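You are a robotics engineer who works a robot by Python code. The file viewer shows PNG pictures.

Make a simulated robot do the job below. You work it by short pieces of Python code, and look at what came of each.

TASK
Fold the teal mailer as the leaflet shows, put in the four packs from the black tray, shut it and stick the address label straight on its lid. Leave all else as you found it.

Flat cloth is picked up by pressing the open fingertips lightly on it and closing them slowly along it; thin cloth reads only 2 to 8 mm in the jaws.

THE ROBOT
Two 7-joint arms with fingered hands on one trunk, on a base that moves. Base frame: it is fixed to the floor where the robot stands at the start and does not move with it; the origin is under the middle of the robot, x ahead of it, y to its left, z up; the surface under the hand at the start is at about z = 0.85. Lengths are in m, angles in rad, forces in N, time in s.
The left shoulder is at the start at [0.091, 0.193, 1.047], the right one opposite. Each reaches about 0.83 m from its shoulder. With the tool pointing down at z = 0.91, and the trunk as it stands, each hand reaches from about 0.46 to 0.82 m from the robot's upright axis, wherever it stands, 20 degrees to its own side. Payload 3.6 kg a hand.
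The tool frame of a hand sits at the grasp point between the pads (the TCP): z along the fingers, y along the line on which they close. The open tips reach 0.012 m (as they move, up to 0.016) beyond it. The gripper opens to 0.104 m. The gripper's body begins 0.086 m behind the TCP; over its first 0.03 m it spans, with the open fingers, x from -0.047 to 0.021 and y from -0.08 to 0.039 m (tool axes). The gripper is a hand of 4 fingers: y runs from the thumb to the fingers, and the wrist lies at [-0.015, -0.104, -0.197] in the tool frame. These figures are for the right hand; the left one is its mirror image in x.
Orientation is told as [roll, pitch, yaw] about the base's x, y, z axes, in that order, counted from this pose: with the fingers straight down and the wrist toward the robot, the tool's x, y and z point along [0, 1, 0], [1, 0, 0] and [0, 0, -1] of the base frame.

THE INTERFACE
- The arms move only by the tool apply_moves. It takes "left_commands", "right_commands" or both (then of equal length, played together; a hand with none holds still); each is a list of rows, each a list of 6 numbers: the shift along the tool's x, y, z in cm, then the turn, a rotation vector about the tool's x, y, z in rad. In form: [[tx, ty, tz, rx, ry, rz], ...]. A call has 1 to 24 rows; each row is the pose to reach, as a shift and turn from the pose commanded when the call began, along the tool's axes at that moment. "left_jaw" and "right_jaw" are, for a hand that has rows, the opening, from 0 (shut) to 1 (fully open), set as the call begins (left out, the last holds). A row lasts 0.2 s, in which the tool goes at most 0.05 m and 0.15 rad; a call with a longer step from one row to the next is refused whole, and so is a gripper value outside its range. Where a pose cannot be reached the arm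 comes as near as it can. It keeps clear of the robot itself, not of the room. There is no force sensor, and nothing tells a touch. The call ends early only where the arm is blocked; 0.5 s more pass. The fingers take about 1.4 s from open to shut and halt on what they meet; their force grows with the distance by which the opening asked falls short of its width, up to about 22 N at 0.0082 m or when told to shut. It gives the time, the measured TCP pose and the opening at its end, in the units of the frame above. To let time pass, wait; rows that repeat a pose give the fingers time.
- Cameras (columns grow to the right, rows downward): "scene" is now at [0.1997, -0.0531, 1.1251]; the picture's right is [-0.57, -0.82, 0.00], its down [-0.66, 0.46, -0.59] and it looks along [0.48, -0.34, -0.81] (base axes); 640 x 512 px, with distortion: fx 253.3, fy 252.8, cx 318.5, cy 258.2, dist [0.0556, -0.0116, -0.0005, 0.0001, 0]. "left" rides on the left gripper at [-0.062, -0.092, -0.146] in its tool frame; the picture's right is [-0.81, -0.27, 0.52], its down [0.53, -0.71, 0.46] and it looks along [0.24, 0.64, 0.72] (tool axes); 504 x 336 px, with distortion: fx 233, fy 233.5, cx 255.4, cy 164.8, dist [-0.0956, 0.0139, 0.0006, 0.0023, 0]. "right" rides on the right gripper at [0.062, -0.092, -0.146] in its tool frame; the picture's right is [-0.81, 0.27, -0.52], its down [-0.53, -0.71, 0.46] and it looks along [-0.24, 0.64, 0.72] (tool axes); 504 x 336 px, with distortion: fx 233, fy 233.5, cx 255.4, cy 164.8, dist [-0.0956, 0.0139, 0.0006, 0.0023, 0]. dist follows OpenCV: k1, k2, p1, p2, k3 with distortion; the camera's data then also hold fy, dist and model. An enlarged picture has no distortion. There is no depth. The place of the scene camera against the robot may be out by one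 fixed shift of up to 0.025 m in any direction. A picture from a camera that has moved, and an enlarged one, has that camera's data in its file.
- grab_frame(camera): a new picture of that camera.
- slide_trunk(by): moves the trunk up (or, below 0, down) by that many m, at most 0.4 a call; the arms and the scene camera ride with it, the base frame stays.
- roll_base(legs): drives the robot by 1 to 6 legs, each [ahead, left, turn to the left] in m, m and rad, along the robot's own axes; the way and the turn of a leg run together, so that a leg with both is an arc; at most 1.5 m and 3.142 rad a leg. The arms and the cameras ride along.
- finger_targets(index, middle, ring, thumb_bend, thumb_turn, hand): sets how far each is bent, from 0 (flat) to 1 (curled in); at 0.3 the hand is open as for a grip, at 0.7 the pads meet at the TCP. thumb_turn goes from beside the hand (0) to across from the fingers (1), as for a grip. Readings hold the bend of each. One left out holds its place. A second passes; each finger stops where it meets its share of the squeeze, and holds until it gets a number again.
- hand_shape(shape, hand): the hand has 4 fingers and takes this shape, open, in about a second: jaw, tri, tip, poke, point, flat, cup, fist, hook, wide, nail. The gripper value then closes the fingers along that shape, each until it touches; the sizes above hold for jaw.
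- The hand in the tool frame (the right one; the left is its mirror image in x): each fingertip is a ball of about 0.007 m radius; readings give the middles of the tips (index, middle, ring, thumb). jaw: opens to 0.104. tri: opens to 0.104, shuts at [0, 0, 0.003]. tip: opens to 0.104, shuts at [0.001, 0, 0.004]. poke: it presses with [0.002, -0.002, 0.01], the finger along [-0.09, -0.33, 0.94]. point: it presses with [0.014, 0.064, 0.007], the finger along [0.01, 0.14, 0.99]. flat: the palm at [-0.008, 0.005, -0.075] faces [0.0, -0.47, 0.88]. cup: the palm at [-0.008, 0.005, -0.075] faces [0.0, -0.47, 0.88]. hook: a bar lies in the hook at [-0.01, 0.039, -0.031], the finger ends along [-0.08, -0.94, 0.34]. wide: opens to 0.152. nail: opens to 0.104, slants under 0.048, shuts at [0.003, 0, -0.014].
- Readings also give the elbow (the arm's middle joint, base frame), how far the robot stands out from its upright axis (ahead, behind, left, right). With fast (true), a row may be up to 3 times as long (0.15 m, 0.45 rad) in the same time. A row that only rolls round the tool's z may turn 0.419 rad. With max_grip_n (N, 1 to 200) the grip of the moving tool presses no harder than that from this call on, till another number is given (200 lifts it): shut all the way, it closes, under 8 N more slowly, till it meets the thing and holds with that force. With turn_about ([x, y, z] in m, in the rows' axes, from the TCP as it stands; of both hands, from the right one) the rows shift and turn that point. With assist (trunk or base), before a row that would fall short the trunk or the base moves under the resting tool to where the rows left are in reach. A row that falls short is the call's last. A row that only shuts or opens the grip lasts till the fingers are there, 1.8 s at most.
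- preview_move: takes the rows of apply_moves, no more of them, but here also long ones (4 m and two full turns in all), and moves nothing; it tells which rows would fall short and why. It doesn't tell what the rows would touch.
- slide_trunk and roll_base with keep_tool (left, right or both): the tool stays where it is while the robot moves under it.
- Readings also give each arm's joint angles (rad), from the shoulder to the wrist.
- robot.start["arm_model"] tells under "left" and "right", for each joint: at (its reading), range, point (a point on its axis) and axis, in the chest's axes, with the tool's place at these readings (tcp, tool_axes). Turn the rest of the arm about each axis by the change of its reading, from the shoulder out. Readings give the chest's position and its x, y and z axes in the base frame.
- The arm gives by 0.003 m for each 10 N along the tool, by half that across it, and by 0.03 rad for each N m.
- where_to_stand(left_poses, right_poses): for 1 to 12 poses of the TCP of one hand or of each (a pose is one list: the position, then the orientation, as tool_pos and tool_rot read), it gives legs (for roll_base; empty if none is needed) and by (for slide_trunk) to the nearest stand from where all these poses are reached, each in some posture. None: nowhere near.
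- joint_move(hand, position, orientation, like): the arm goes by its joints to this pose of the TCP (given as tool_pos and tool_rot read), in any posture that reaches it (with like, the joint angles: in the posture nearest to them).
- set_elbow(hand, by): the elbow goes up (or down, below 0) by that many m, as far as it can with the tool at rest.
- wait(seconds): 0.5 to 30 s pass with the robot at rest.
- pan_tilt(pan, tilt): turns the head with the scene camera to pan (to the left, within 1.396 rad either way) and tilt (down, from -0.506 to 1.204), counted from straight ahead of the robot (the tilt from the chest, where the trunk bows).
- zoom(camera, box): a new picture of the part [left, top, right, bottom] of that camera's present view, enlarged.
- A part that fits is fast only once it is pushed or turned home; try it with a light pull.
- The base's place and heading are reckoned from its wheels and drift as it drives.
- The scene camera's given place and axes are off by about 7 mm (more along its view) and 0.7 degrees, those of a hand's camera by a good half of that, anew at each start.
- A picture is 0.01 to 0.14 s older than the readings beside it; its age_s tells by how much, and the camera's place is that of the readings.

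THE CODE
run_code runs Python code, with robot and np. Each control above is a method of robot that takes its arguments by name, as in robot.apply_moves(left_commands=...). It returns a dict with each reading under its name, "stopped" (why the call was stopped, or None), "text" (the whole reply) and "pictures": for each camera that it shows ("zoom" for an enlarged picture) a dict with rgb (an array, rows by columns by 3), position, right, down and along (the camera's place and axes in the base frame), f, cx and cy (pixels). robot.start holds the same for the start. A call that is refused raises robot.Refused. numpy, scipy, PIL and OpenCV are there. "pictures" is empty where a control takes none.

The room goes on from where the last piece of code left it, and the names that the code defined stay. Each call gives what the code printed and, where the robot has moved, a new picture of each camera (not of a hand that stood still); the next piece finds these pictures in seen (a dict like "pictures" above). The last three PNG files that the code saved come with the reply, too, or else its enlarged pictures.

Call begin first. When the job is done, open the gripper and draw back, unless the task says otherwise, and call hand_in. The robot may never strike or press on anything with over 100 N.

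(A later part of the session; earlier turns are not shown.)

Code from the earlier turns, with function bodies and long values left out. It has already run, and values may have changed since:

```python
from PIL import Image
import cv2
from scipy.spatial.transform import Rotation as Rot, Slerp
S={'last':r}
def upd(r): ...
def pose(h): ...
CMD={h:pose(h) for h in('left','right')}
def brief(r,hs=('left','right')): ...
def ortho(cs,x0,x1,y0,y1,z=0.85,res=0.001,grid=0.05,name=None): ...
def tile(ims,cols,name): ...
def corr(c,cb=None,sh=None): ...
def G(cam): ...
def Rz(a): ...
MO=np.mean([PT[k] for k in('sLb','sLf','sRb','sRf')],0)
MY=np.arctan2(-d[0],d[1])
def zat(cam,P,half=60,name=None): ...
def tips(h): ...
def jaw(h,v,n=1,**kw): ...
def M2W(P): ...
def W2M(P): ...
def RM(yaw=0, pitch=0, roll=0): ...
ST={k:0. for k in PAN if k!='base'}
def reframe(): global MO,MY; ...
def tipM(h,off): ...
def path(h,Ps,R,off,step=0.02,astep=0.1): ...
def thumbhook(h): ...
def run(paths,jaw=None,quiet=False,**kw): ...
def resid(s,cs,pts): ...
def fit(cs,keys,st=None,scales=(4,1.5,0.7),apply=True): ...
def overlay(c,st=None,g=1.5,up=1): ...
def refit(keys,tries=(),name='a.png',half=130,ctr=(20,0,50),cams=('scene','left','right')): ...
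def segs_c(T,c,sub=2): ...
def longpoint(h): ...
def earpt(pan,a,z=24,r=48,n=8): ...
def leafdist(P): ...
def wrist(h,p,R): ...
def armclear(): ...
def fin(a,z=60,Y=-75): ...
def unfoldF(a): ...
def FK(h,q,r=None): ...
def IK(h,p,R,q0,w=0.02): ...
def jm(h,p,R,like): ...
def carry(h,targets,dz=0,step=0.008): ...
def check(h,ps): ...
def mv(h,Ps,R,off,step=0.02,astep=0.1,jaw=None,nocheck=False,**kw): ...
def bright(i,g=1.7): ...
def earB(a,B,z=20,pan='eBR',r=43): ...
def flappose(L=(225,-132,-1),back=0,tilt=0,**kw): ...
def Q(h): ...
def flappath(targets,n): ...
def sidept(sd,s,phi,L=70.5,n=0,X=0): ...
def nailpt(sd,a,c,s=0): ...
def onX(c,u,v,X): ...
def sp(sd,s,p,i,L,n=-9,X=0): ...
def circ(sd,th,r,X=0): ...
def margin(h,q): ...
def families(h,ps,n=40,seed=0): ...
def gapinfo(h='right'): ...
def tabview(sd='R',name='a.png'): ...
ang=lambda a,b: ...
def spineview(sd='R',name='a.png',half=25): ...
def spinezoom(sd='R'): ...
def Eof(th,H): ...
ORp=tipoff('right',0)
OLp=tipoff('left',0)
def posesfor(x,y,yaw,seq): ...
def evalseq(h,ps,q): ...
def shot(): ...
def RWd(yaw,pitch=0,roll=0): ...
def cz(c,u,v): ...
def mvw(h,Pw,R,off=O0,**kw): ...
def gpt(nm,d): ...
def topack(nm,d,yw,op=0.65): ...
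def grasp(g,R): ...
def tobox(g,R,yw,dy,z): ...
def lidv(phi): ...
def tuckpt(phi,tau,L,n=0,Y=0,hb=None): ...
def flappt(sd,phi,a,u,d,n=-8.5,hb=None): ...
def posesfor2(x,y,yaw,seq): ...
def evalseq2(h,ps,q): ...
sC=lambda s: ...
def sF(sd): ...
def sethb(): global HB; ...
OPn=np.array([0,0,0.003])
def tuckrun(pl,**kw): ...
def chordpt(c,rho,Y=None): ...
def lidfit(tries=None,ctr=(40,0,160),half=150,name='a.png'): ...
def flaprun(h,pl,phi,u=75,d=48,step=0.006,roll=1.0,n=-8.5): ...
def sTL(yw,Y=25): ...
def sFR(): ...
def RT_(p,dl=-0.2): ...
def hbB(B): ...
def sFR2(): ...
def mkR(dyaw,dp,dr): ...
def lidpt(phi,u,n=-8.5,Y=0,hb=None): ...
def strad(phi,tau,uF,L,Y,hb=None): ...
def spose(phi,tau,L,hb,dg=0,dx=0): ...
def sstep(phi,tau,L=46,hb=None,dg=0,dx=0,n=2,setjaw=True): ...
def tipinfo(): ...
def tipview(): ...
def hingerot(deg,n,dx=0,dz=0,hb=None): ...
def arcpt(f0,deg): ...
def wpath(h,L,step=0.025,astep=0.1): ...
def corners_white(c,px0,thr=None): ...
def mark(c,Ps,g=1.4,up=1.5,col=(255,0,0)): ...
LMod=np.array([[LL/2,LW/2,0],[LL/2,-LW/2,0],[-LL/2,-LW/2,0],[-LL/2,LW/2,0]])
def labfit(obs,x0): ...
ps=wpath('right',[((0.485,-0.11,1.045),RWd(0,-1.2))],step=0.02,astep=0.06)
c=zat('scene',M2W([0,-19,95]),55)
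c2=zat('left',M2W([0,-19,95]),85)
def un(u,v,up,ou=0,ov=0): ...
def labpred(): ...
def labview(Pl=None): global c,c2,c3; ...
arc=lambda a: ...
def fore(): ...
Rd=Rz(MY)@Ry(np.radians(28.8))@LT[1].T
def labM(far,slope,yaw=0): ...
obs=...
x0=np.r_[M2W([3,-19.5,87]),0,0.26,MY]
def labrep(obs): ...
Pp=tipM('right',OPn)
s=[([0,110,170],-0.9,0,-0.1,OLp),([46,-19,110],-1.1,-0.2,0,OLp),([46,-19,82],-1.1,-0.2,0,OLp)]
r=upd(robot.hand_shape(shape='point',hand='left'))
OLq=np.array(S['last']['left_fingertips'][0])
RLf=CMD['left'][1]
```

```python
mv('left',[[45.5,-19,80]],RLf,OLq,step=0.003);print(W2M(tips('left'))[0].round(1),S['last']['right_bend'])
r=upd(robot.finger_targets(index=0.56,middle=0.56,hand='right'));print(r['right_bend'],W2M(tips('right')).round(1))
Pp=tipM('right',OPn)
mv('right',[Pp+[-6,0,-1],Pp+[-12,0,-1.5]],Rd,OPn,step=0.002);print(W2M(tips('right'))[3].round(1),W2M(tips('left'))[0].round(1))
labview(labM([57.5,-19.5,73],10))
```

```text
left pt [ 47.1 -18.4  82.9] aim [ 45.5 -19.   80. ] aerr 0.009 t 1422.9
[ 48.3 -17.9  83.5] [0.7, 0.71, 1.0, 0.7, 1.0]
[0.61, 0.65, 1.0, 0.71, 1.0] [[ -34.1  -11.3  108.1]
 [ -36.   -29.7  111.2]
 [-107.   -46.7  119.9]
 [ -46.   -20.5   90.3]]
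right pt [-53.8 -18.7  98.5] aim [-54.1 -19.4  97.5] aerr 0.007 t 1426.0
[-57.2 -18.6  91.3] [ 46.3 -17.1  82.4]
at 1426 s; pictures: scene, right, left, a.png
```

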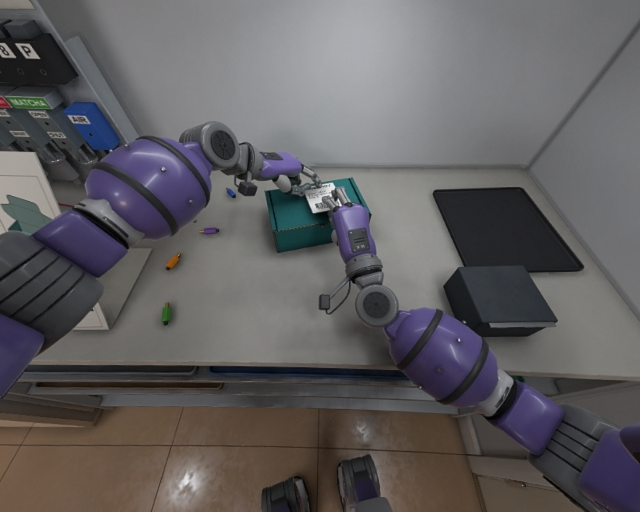

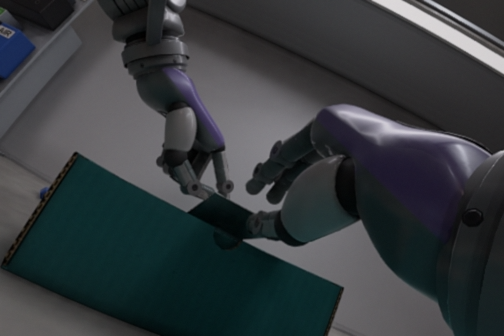

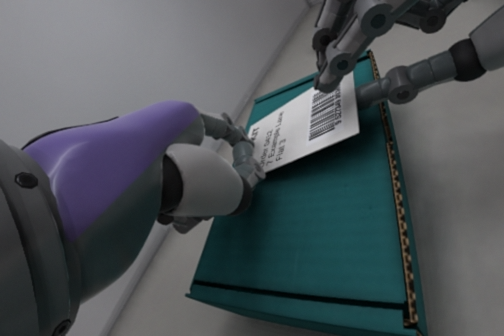

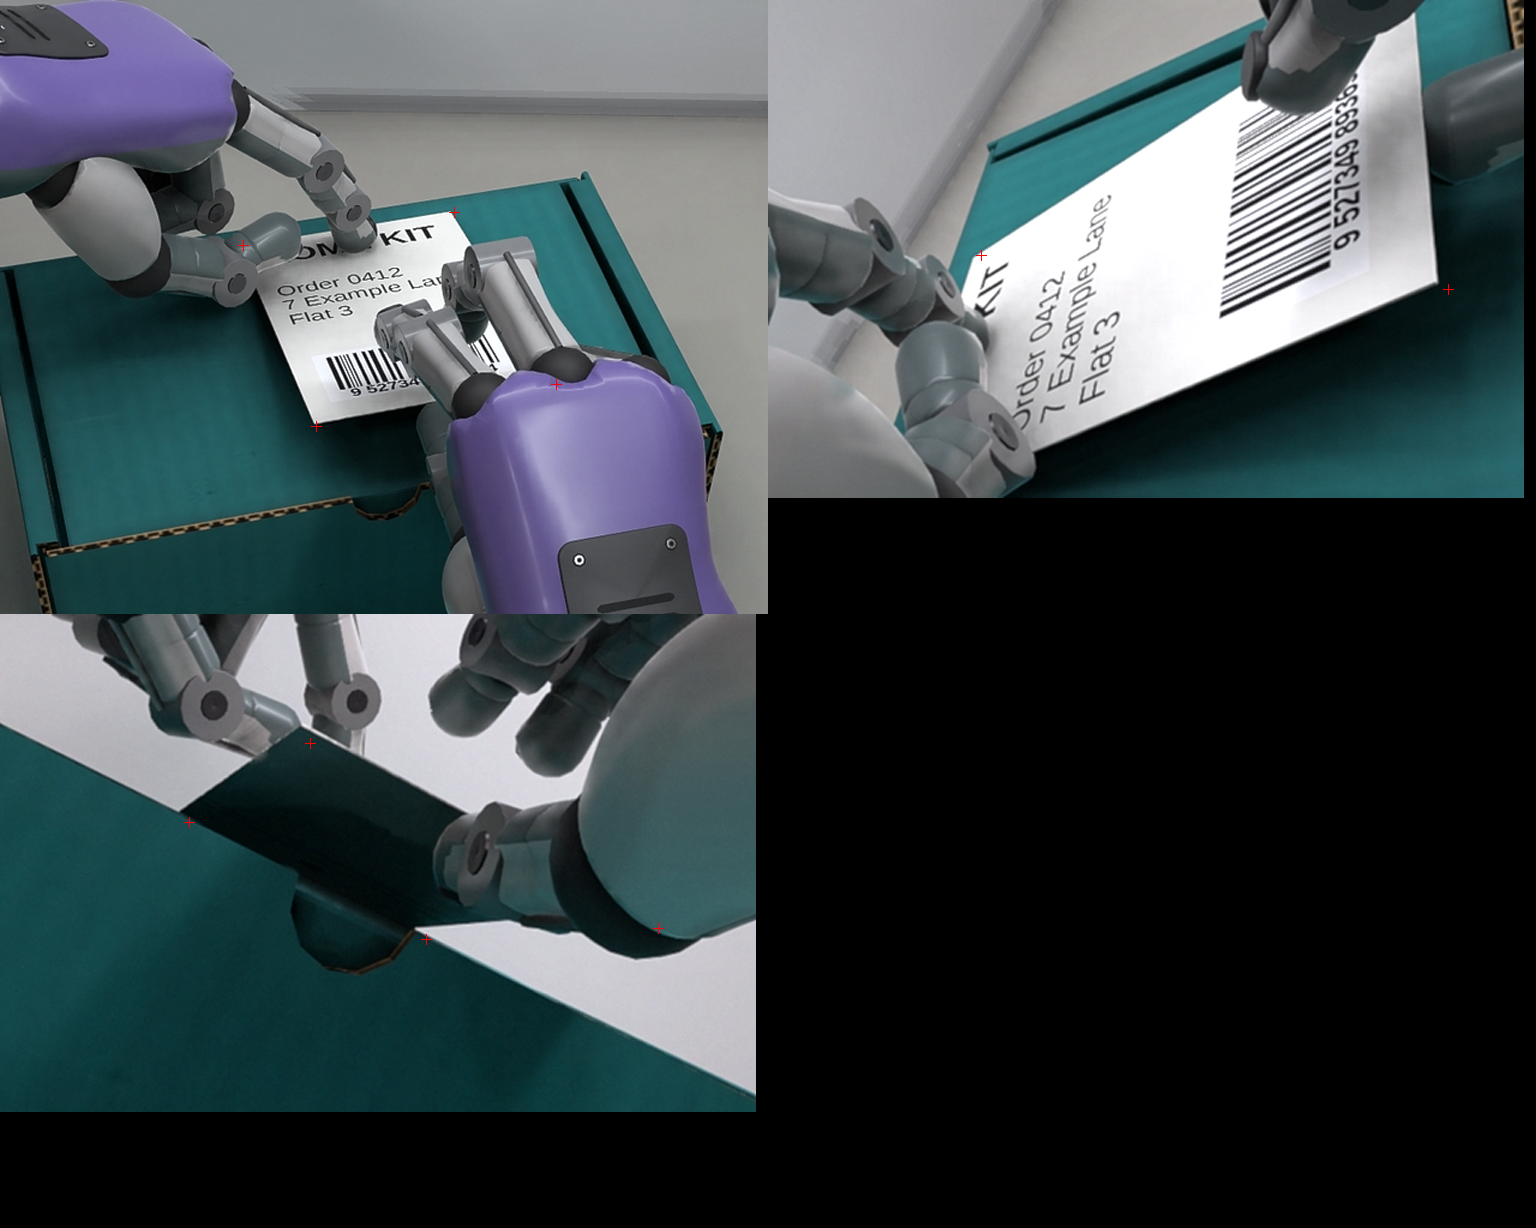

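```python
mv('right',[Pp+[-18,0,-2],Pp+[-28,0,-1]],Rd,OPn,step=0.002);fore();print(W2M(tips('right'))[3].round(1),W2M(tips('left'))[0].round(1))
labview(labM([57.5,-19.5,73],0))
```

```text
right pt [-69.8 -19.6  97. ] aim [-70.1 -19.4  98. ] aerr 0.007 t 1428.5
wrist [ 0.38  -0.139  0.928] elbow [ 0.144 -0.306  0.942] to printer 0.104
[-73.2 -19.5  89.8] [ 47.6 -17.5  79.8]
at 1428 s; pictures: scene, right, a.png
```

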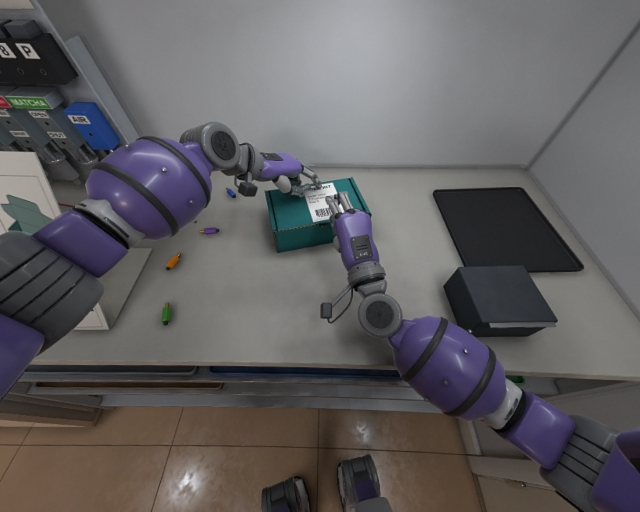

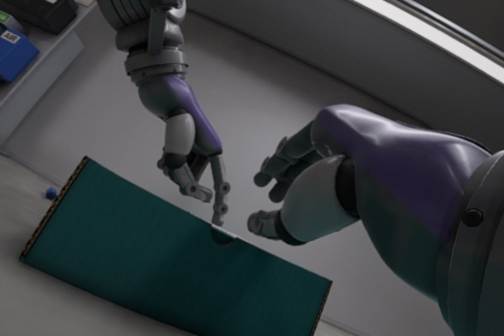

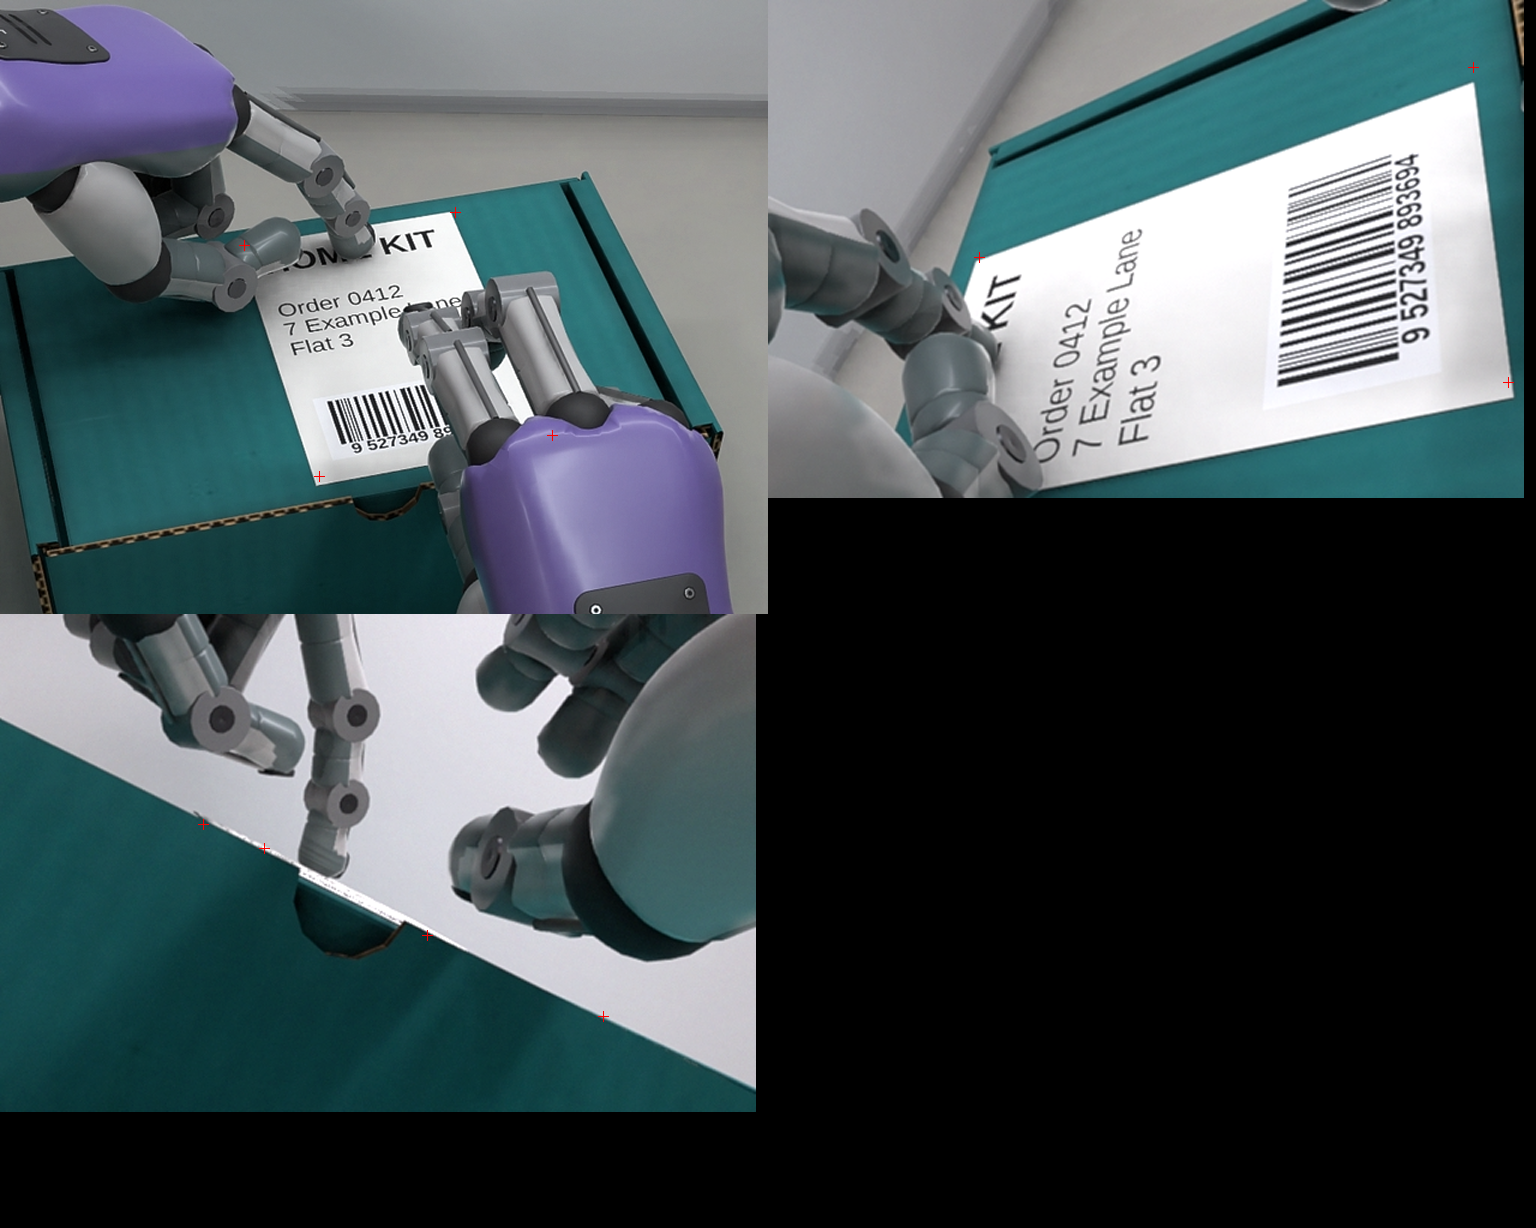

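```python
mv('left',[[45.5,-19,77],[45.5,-19,74.5],[45.5,-19,74.5]],RLf,OLq,step=0.002);print(W2M(tips('left'))[0].round(1),S['last']['left_fingertips'][0])
ps=wpath('right',[(CMD['right'][0]+[-0.02,0,0.04],Rd),((0.54,-0.17,1.07),RWd(0.0,-0.9))],step=0.02,astep=0.06);check('right',ps);run({'right':ps});fore()
def press(X,Y,z=74.5,hold=3):
    cur=tipM('left',OLq)
    ps=path('left',[[cur[0],cur[1],90],[X,Y,90]],RLf,OLq,step=0.012);run({'left':ps},quiet=True)
    ps=path('left',[[X,Y,82],[X,Y,z]],RLf,OLq,step=0.003);r=run({'left':ps+[ps[-1]]*hold},quiet=True)
    print((X,Y),'tip',W2M(tips('left'))[0].round(1),'aerr %.3f'%np.linalg.norm(Rot.from_matrix(pose('left')[1].T@CMD['left'][1]).as_rotvec()))
press(0,-19,73.5)
labview(labM([57.5,-19.5,72],0))
```

```text
left pt [ 48.  -17.   79.8] aim [ 45.5 -19.   74.5] aerr 0.019 t 1429.6
[ 48.4 -16.5  79.6] [-0.0138, 0.063, -0.0001]
Traceback (most recent call last):
  File "code328", line 2, in <module>
    ps=wpath('right',[(CMD['right'][0]+[-0.02,0,0.04],Rd),((0.54,-0.17,1.07),RWd(0.0,-0.9))],step=0.02,astep=0.06);check('right',ps);run({'right':ps});fore()
                                                                                                                   ~~~~~^^^^^^^^^^^^
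  File "code75", line 5, in check
    if not t.startswith('every'): raise Short('preview %d rows: '%len(idx)+t)
                                  ^^^^^^^^^^^^^^^^^^^^^^^^^^^^^^^^^^^^^^^^^^^
Short: preview 9 rows: right hand would fall short: row 9 (row 9: joint 4 at its end (1 is at the shoulder); short by 0.017 m and 0.052 rad; the last pose is in reach with the trunk moved by 0.05 m; with assist the robot looks for a place from which the rows are in reach)
at 1430 s; pictures: scene, left
```

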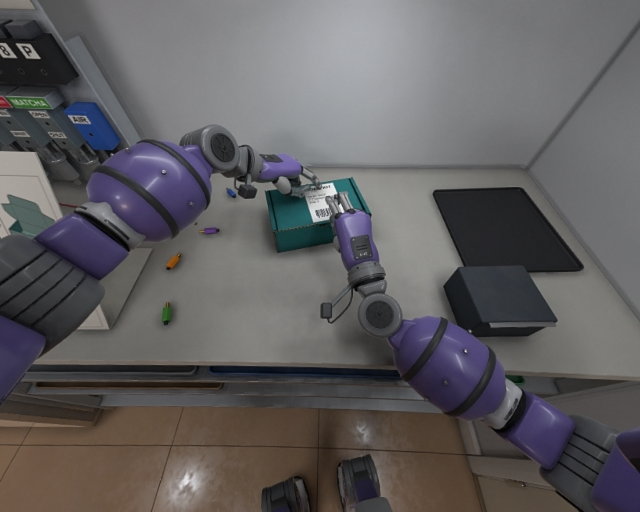

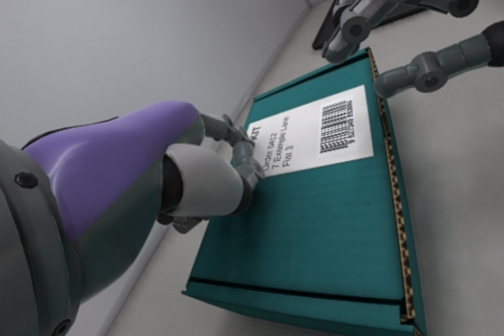

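```python
ps=wpath('right',[(CMD['right'][0]+[-0.02,0,0.04],Rd),((0.585,-0.15,1.07),RWd(0.0,-0.95)),((0.60,-0.25,1.09),RWd(0.25,-0.6))],step=0.02,astep=0.06);check('right',ps)
run({'right':ps[:9]});fore();run({'right':ps[9:]});fore()
def press(X,Y,z=74.5,hold=3):
    cur=tipM('left',OLq)
    ps=path('left',[[cur[0],cur[1],90],[X,Y,90]],RLf,OLq,step=0.012);run({'left':ps},quiet=True)
    ps=path('left',[[X,Y,82],[X,Y,z]],RLf,OLq,step=0.003);r=run({'left':ps+[ps[-1]]*hold},quiet=True)
    print((X,Y),'tip',W2M(tips('left'))[0].round(1),'aerr %.3f'%np.linalg.norm(Rot.from_matrix(pose('left')[1].T@CMD['left'][1]).as_rotvec()))
press(0,-19,73)
labview(labM([57.5,-19.5,72],0))
```

```text
right at [-86.1 -63.2 222.9]
wrist [ 0.369 -0.185  1.112] elbow [ 0.191 -0.388  1.   ] to printer 0.133
right at [ -73.  -150.2  239.6]
wrist [ 0.415 -0.314  1.194] elbow [ 0.182 -0.486  1.169] to printer 0.255
(0, -19) tip [  2.2 -19.8  77.6] aerr 0.016
at 1438 s; pictures: scene, right, left, a.png
```

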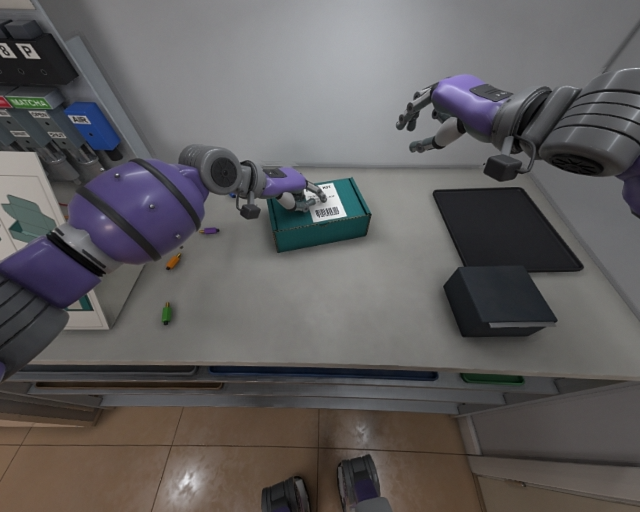

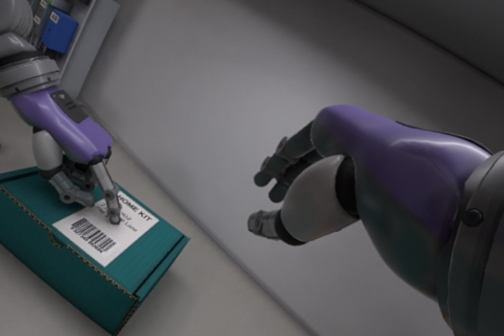

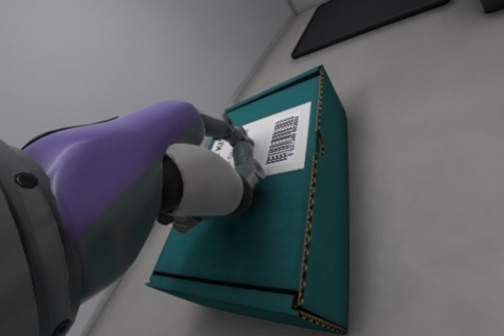

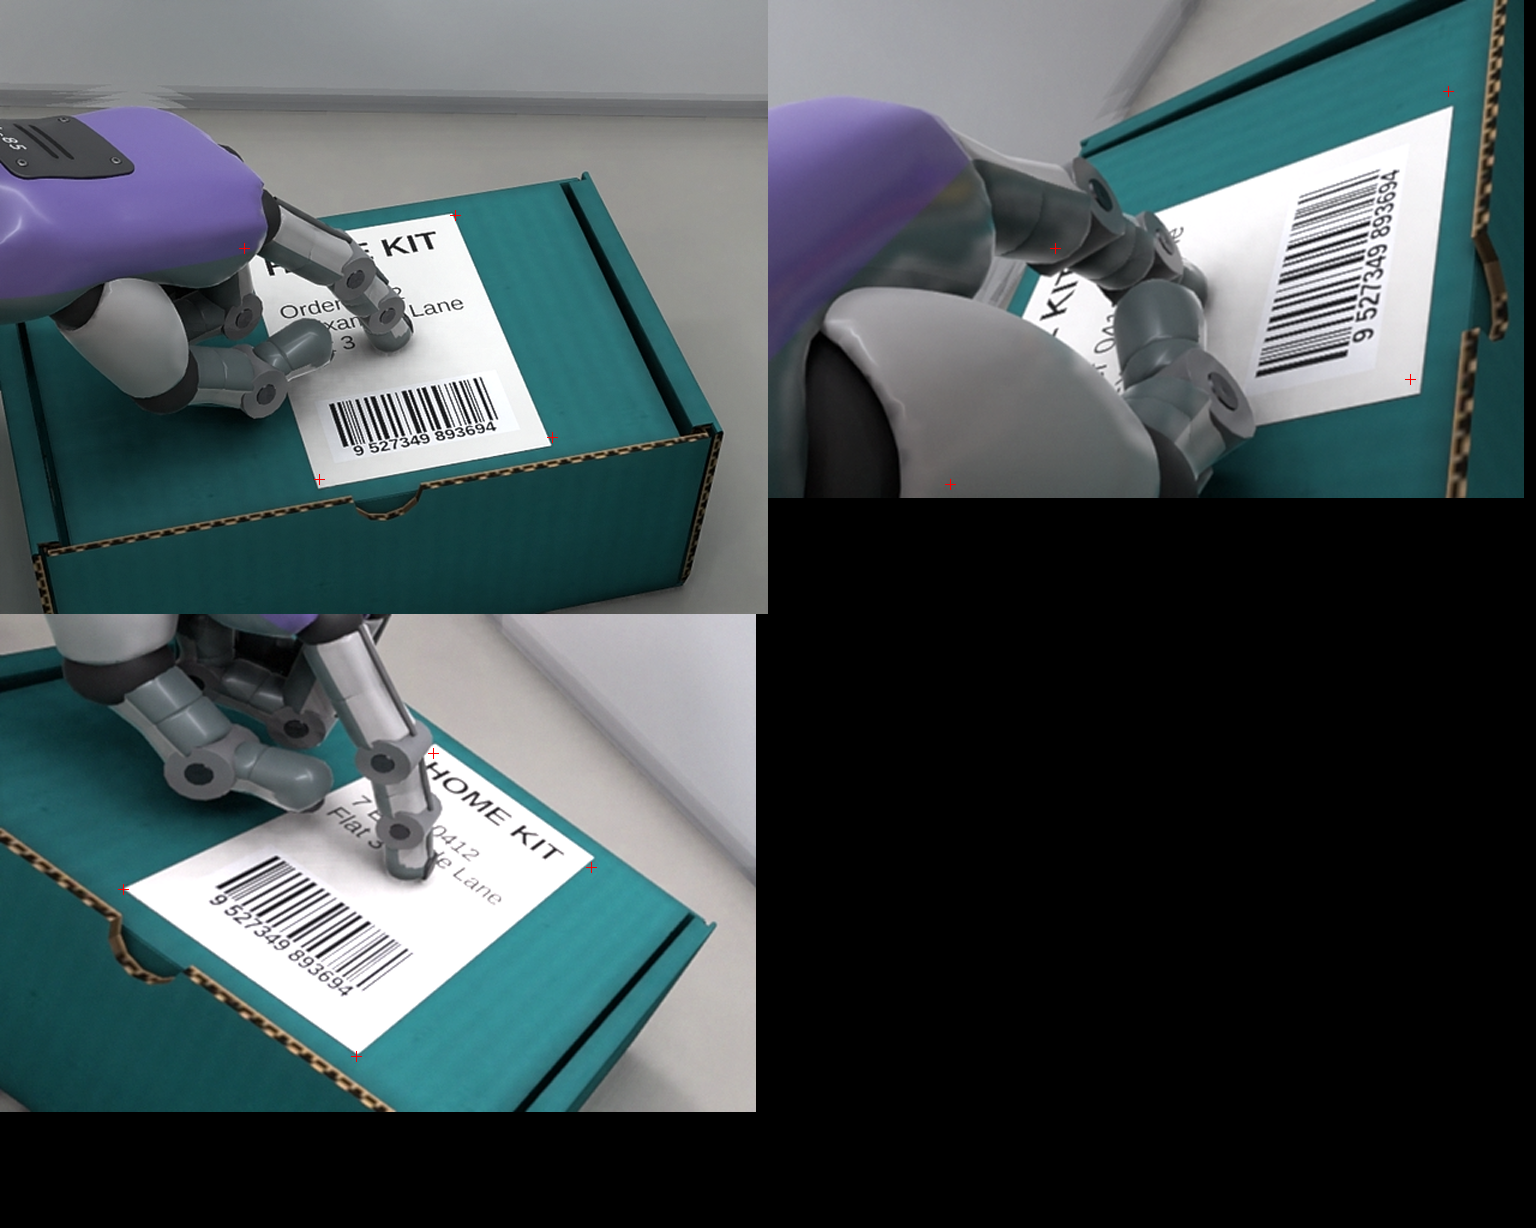

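```python
for X,Y,z in [(45,-45,74.5),(45,7,74.5),(0,7,72.5),(0,-45,72.5)]: press(X,Y,z)
cur=tipM('left',OLq);mv('left',[[cur[0],cur[1],92]],RLf,OLq,step=0.006)
RLf=RM(-1.1,-0.03,0)
for X,Y,z in [(-43,-45,70.5),(-43,-19,70.5),(-43,7,70.5)]: press(X,Y,z)
armclear()
cur=tipM('left',OLq);mv('left',[[cur[0],cur[1],95]],RLf,OLq,step=0.006)
mv('left',[[-20,60,150],[10,130,165]],[RM(-0.9,0.05,-0.1),RM(-0.5,0.2,-0.3)],OLq,step=0.02);armclear()
refit(['x','y','yaw','B','lid'],[{'lid':[-2,0,2]}],half=130,ctr=(0,-10,70),name='b.png');reframe();labview(labM([57.5,-19.5,72],0))
```

```text
(45, -45) tip [ 48.  -43.5  79.3] aerr 0.019
(45, 7) tip [48.9  9.1 80.1] aerr 0.017
(0, 7) tip [ 0.1  7.  76.9] aerr 0.019
(0, -45) tip [  1.2 -44.9  79.3] aerr 0.017
left pt [  1.9 -44.2  90.9] aim [  0. -45.  92.] aerr 0.004 t 1455.7
(-43, -45) tip [-40.8 -43.5  75.5] aerr 0.025
(-43, -19) tip [-41.  -18.1  76.7] aerr 0.022
(-43, 7) tip [-41.6   8.   76.9] aerr 0.021
left forearm axis to leaflet 0.175 wrist [0.577 0.079 1.115] elbow [0.3982 0.3065 1.1066] | right elbow [0.1823, -0.4865, 1.169]
left pt [-41.7   7.8  94.5] aim [-43.   7.  95.] aerr 0.002 t 1468.1
left pt [ 10.3 131.7 161.8] aim [ 10 130 165] aerr 0.004 t 1470.3
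left forearm axis to leaflet 0.153 wrist [0.61  0.169 1.221] elbow [0.3953 0.3515 1.1653] | right elbow [0.1823, -0.4865, 1.169]
x=676.7(0.1) y=-99.0(0.1) yaw=0.4(0.1) B=92.9(0.1) lid=85.7(0.1) inl 0.63
at 1470 s; pictures: scene, left, b.png, a.png
```

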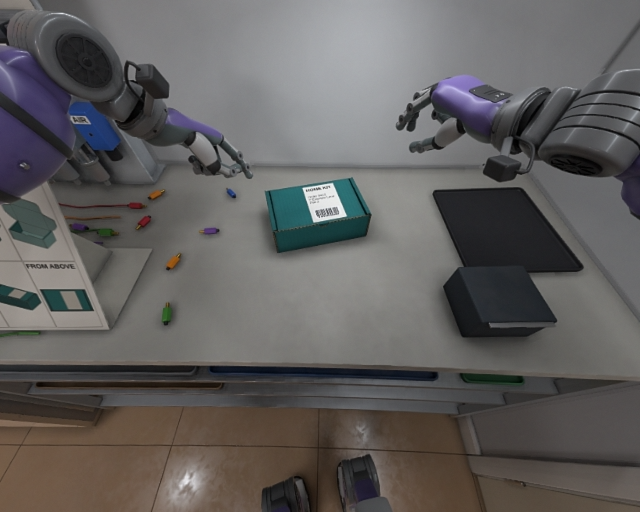

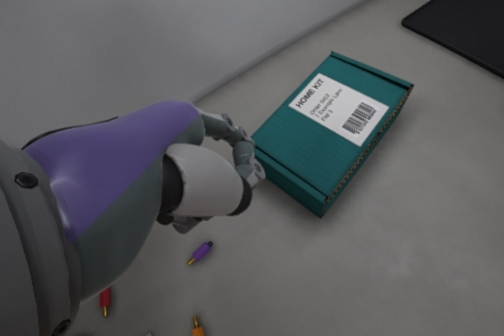

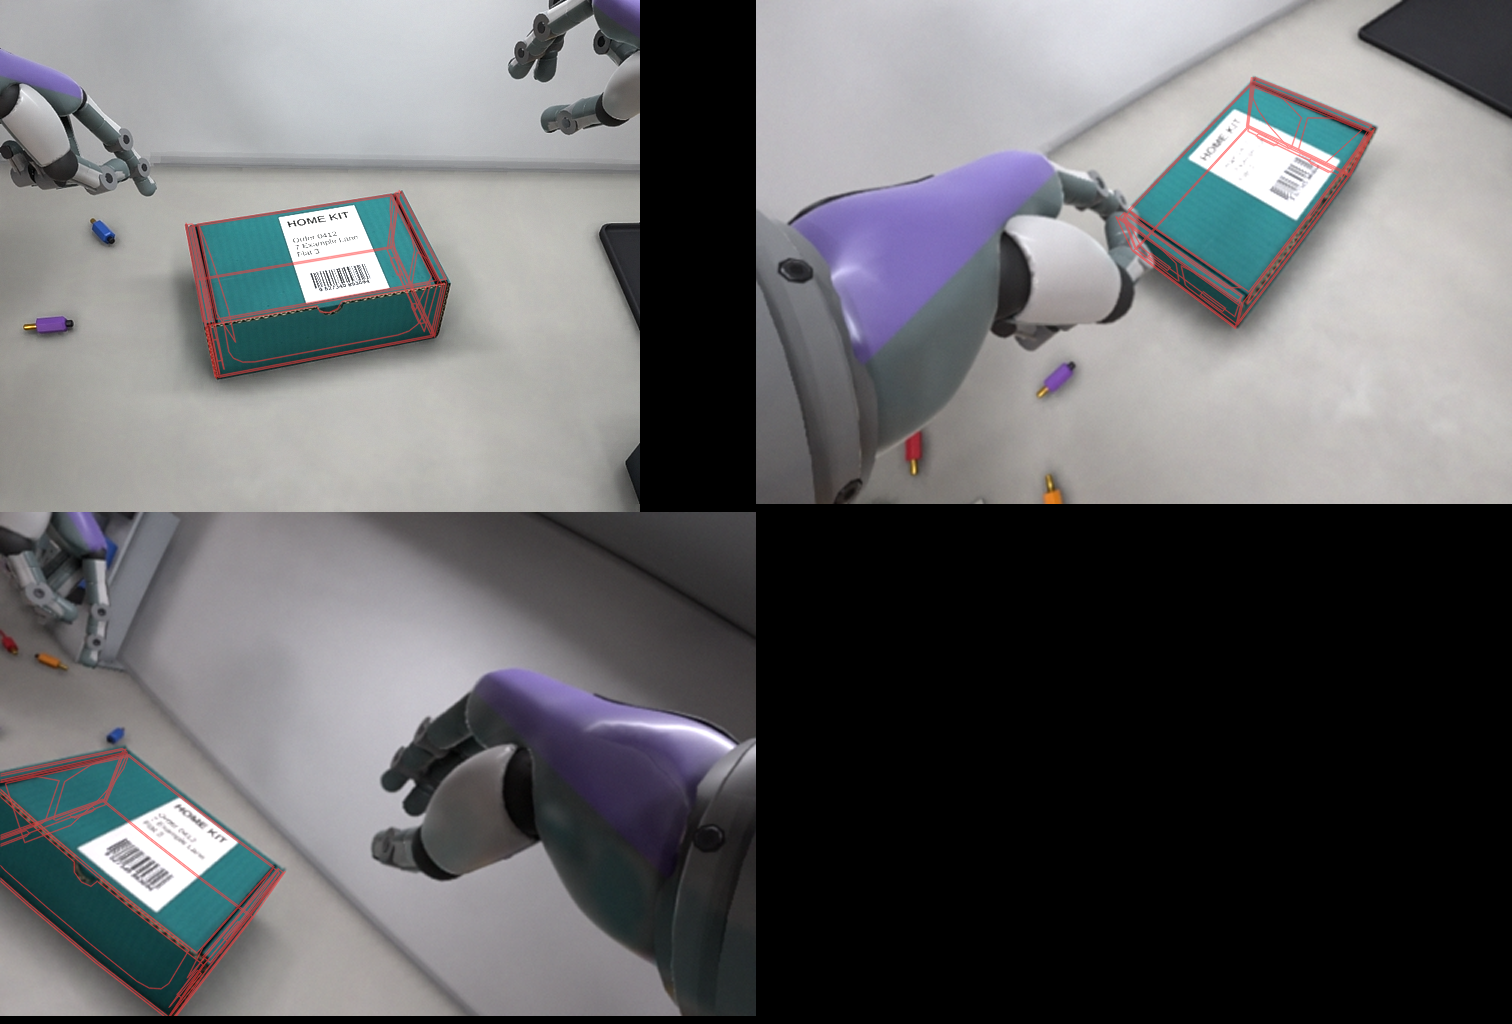

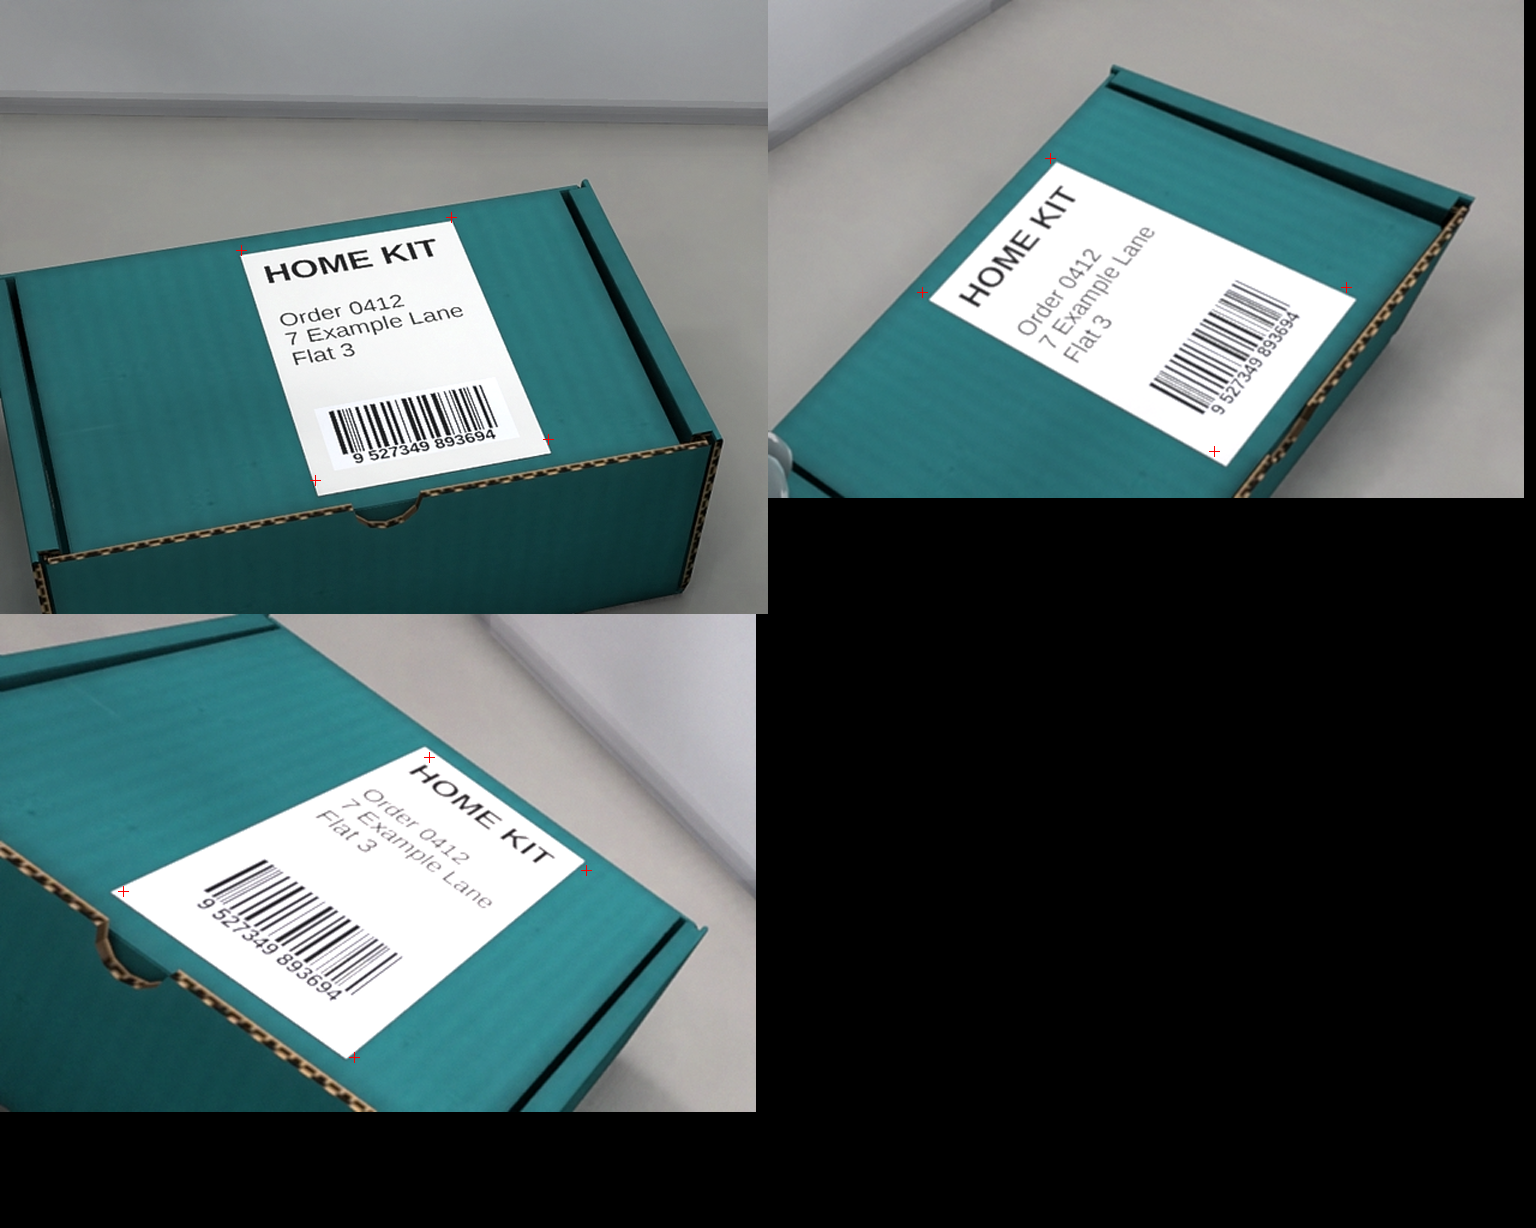

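```python
ST.update(x=673.7,y=-99.3,yaw=0.4,B=90,lid=91.5);reframe()
def labrel(name=None):
    cs=zat('scene',M2W([0,0,72]),62)
    im=ortho(cs,MO[0]-0.085,MO[0]+0.085,MO[1]-0.125,MO[1]+0.125,z=MO[2]+0.0715,res=0.00025,grid=0)
    if name: Image.fromarray(bright(im,1.4)).save(name)
    return im
im0=labrel('c.png')
r=upd(robot.hand_shape(shape='point',hand='right'))
RRf=RM(1.0,-0.1,0)
mv('right',[[0,-150,140],[0,-130,60]],RRf,ORp,step=0.02)
mv('right',[[0,-117.5,58]],RRf,ORp,step=0.004);print(W2M(tips('right')).round(1))
RLf=RM(-1.1,-0.1,0)
mv('left',[[0,40,130],[0,-19,92]],RLf,OLq,step=0.02)
mv('left',[[0,-19,82],[0,-19,75]],RLf,OLq,step=0.003);print(W2M(tips('left'))[0].round(1))
mv('left',[[0,-29,75]],RLf,OLq,step=0.0015);print(W2M(tips('left'))[0].round(1),W2M(tips('right'))[0].round(1))
mv('left',[[0,-28,84],[0,-28,95]],RLf,OLq,step=0.004)
mv('right',[[0,-135,62],[-10,-165,150]],RRf,ORp,step=0.015)
mv('left',[[-10,60,150],[10,130,165]],[RM(-0.9,0.05,-0.1),RM(-0.5,0.2,-0.3)],OLq,step=0.02)
im1=labrel();tile([bright(im0,1.4),bright(im1,1.4)],1,'a.png')
```

```text
right pt [   0.4 -130.3   59.5] aim [   0 -130   60] aerr 0.004 t 1476.0
right pt [   1.  -117.3   58.9] aim [   0.  -117.5   58. ] aerr 0.004 t 1477.3
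[[   0.5 -117.3   57.7]
 [ -19.8 -194.2  107. ]
 [  -9.3 -205.4  112.7]
 [ -20.8 -143.7   81.7]]
left pt [  2.4 -19.9  91.6] aim [  0 -19  92] aerr 0.004 t 1480.1
left pt [  2.3 -17.8  78.3] aim [  0 -19  75] aerr 0.009 t 1481.6
[  2.6 -17.3  78.4]
left pt [  2.4 -29.3  79.1] aim [  0 -29  75] aerr 0.013 t 1483.5
[  2.3 -27.1  79.2] [   1.7 -117.7   57.2]
left pt [  1.3 -26.9  92. ] aim [  0 -28  95] aerr 0.004 t 1485.2
right pt [ -11.1 -165.9  151. ] aim [ -10 -165  150] aerr 0.004 t 1487.3
left pt [ 10.1 129.7 164.7] aim [ 10 130 165] aerr 0.003 t 1490.0
at 1490 s; pictures: scene, right, c.png, a.png
```

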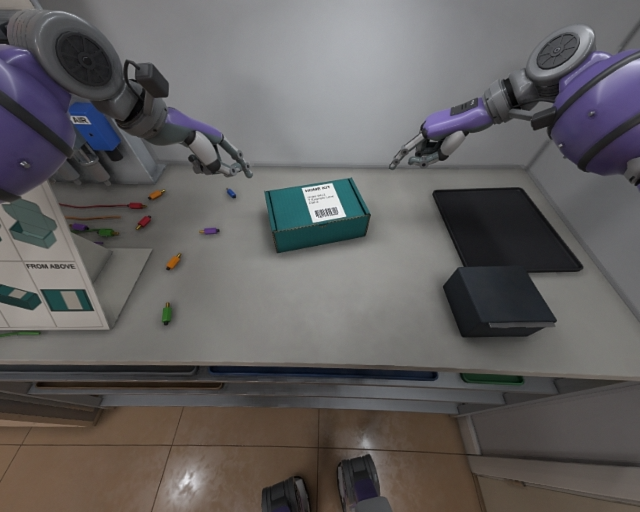

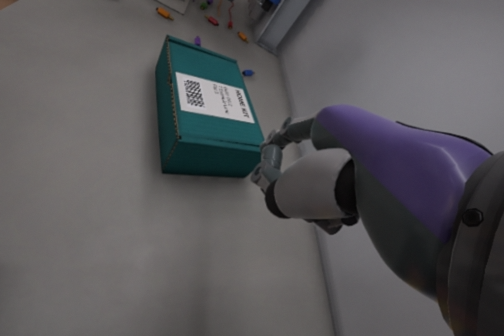

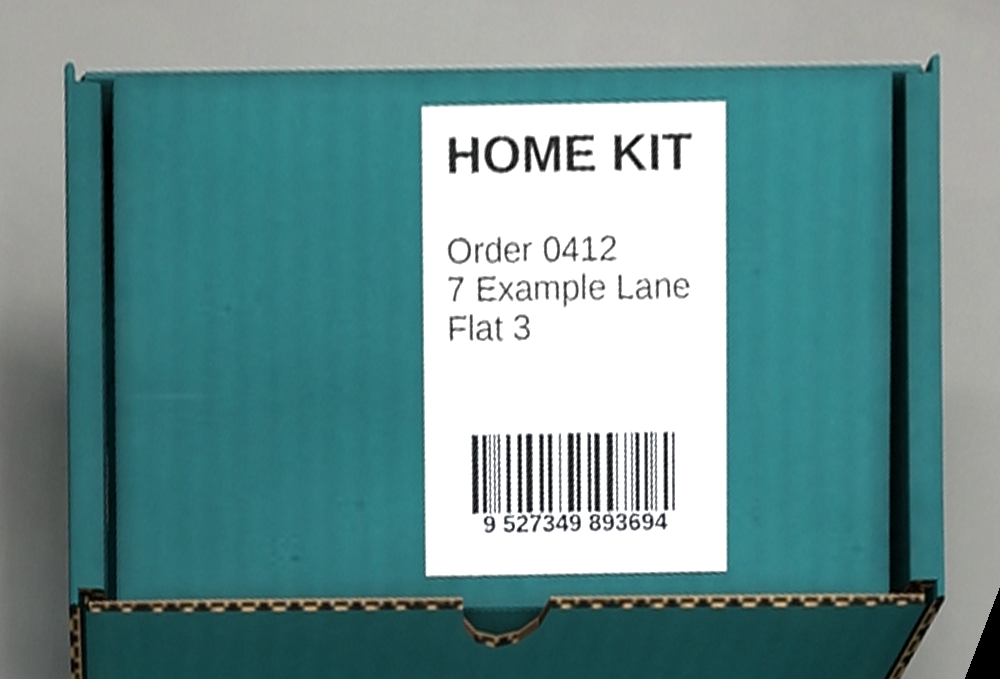

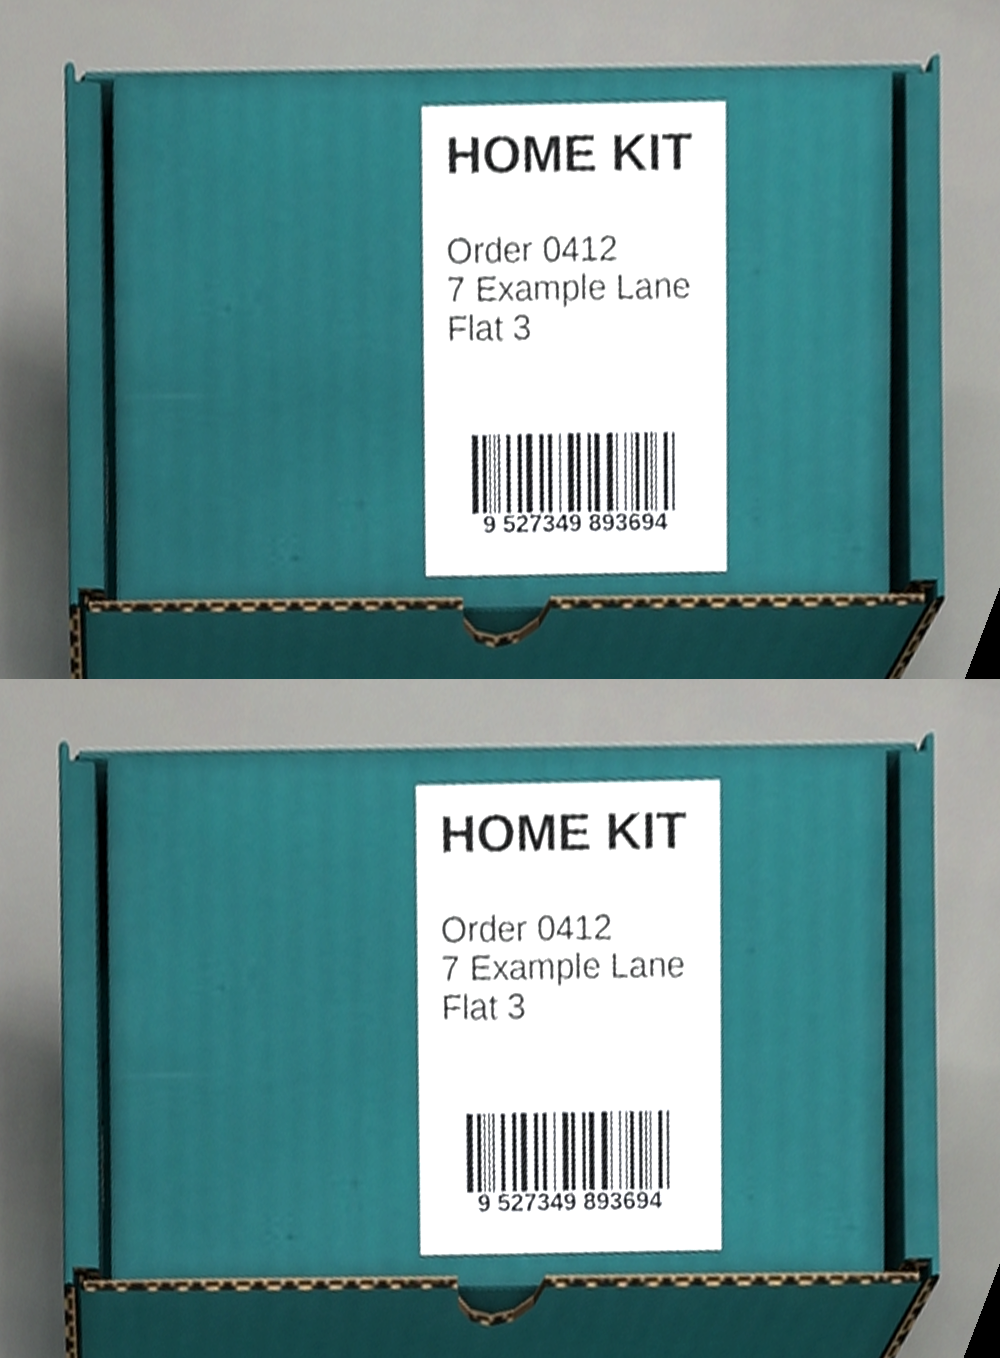

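```python
ps=wpath('left',[((0.60,0.11,1.09),RWd(-0.3,-0.3,-0.1))]);check('left',ps);run({'left':ps});armclear()
ps=wpath('right',[((0.60,-0.32,1.10),RWd(0.3,-0.4))]);check('right',ps);run({'right':ps})
for h in ['left','right']:
    upd(robot.hand_shape(shape='jaw',hand=h));jaw(h,1.0,n=2,max_grip_n=200)
upd(robot.wait(seconds=15));brief(S['last'])
cn=G('scene');c0=dict(robot.start['pictures']['scene']);c0['cam']='scene'
try:
    if 'dist' not in c0: c0.update(dist=cn['dist'],fy=cn.get('fy',cn['f']))
    c0=corr(c0)
except Exception as e: print(e)
A=ortho(c0,0.25,0.95,-0.72,0.42,z=0.849,res=0.0012,grid=0.1);B_=ortho(cn,0.25,0.95,-0.72,0.42,z=0.849,res=0.0012,grid=0.1)
tile([bright(A,1.4),bright(B_,1.4)],1,'a.png')
c=zat('scene',M2W([0,0,50]),66);c2=zat('left',M2W([0,0,50]),110);c3=zat('right',M2W([0,0,50]),110)
tile([bright(c,1.5),cv2.resize(bright(c2,1.8),None,fx=1.27,fy=1.27),cv2.resize(bright(c3,1.8),None,fx=1.27,fy=1.27)],2,'b.png')
```

```text
left at [-71.8 210.9 241.3]
left forearm axis to leaflet 0.248 wrist [0.46  0.19  1.247] elbow [0.3283 0.4369 1.1657] | right elbow [0.3013, -0.4259, 1.1375]
right at [ -75.  -220.1  251. ]
left pos [0.6012 0.1107 1.09  ] rot [-0.096 -0.299 -0.3  ] gap 0.0965 elbow [0.3269, 0.4374, 1.17] q [1.58, 0.922, -1.086, 2.178, 0.81, -1.168, 0.953]
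right pos [ 0.6004 -0.3202  1.1014] rot [ 0.001 -0.399  0.3  ] gap 0.0981 elbow [0.171, -0.4951, 1.227] q [1.031, 1.531, -0.6, 2.028, 1.286, -0.613, 0.325]
at 1514 s; pictures: scene, right, left, a.png, b.png
```

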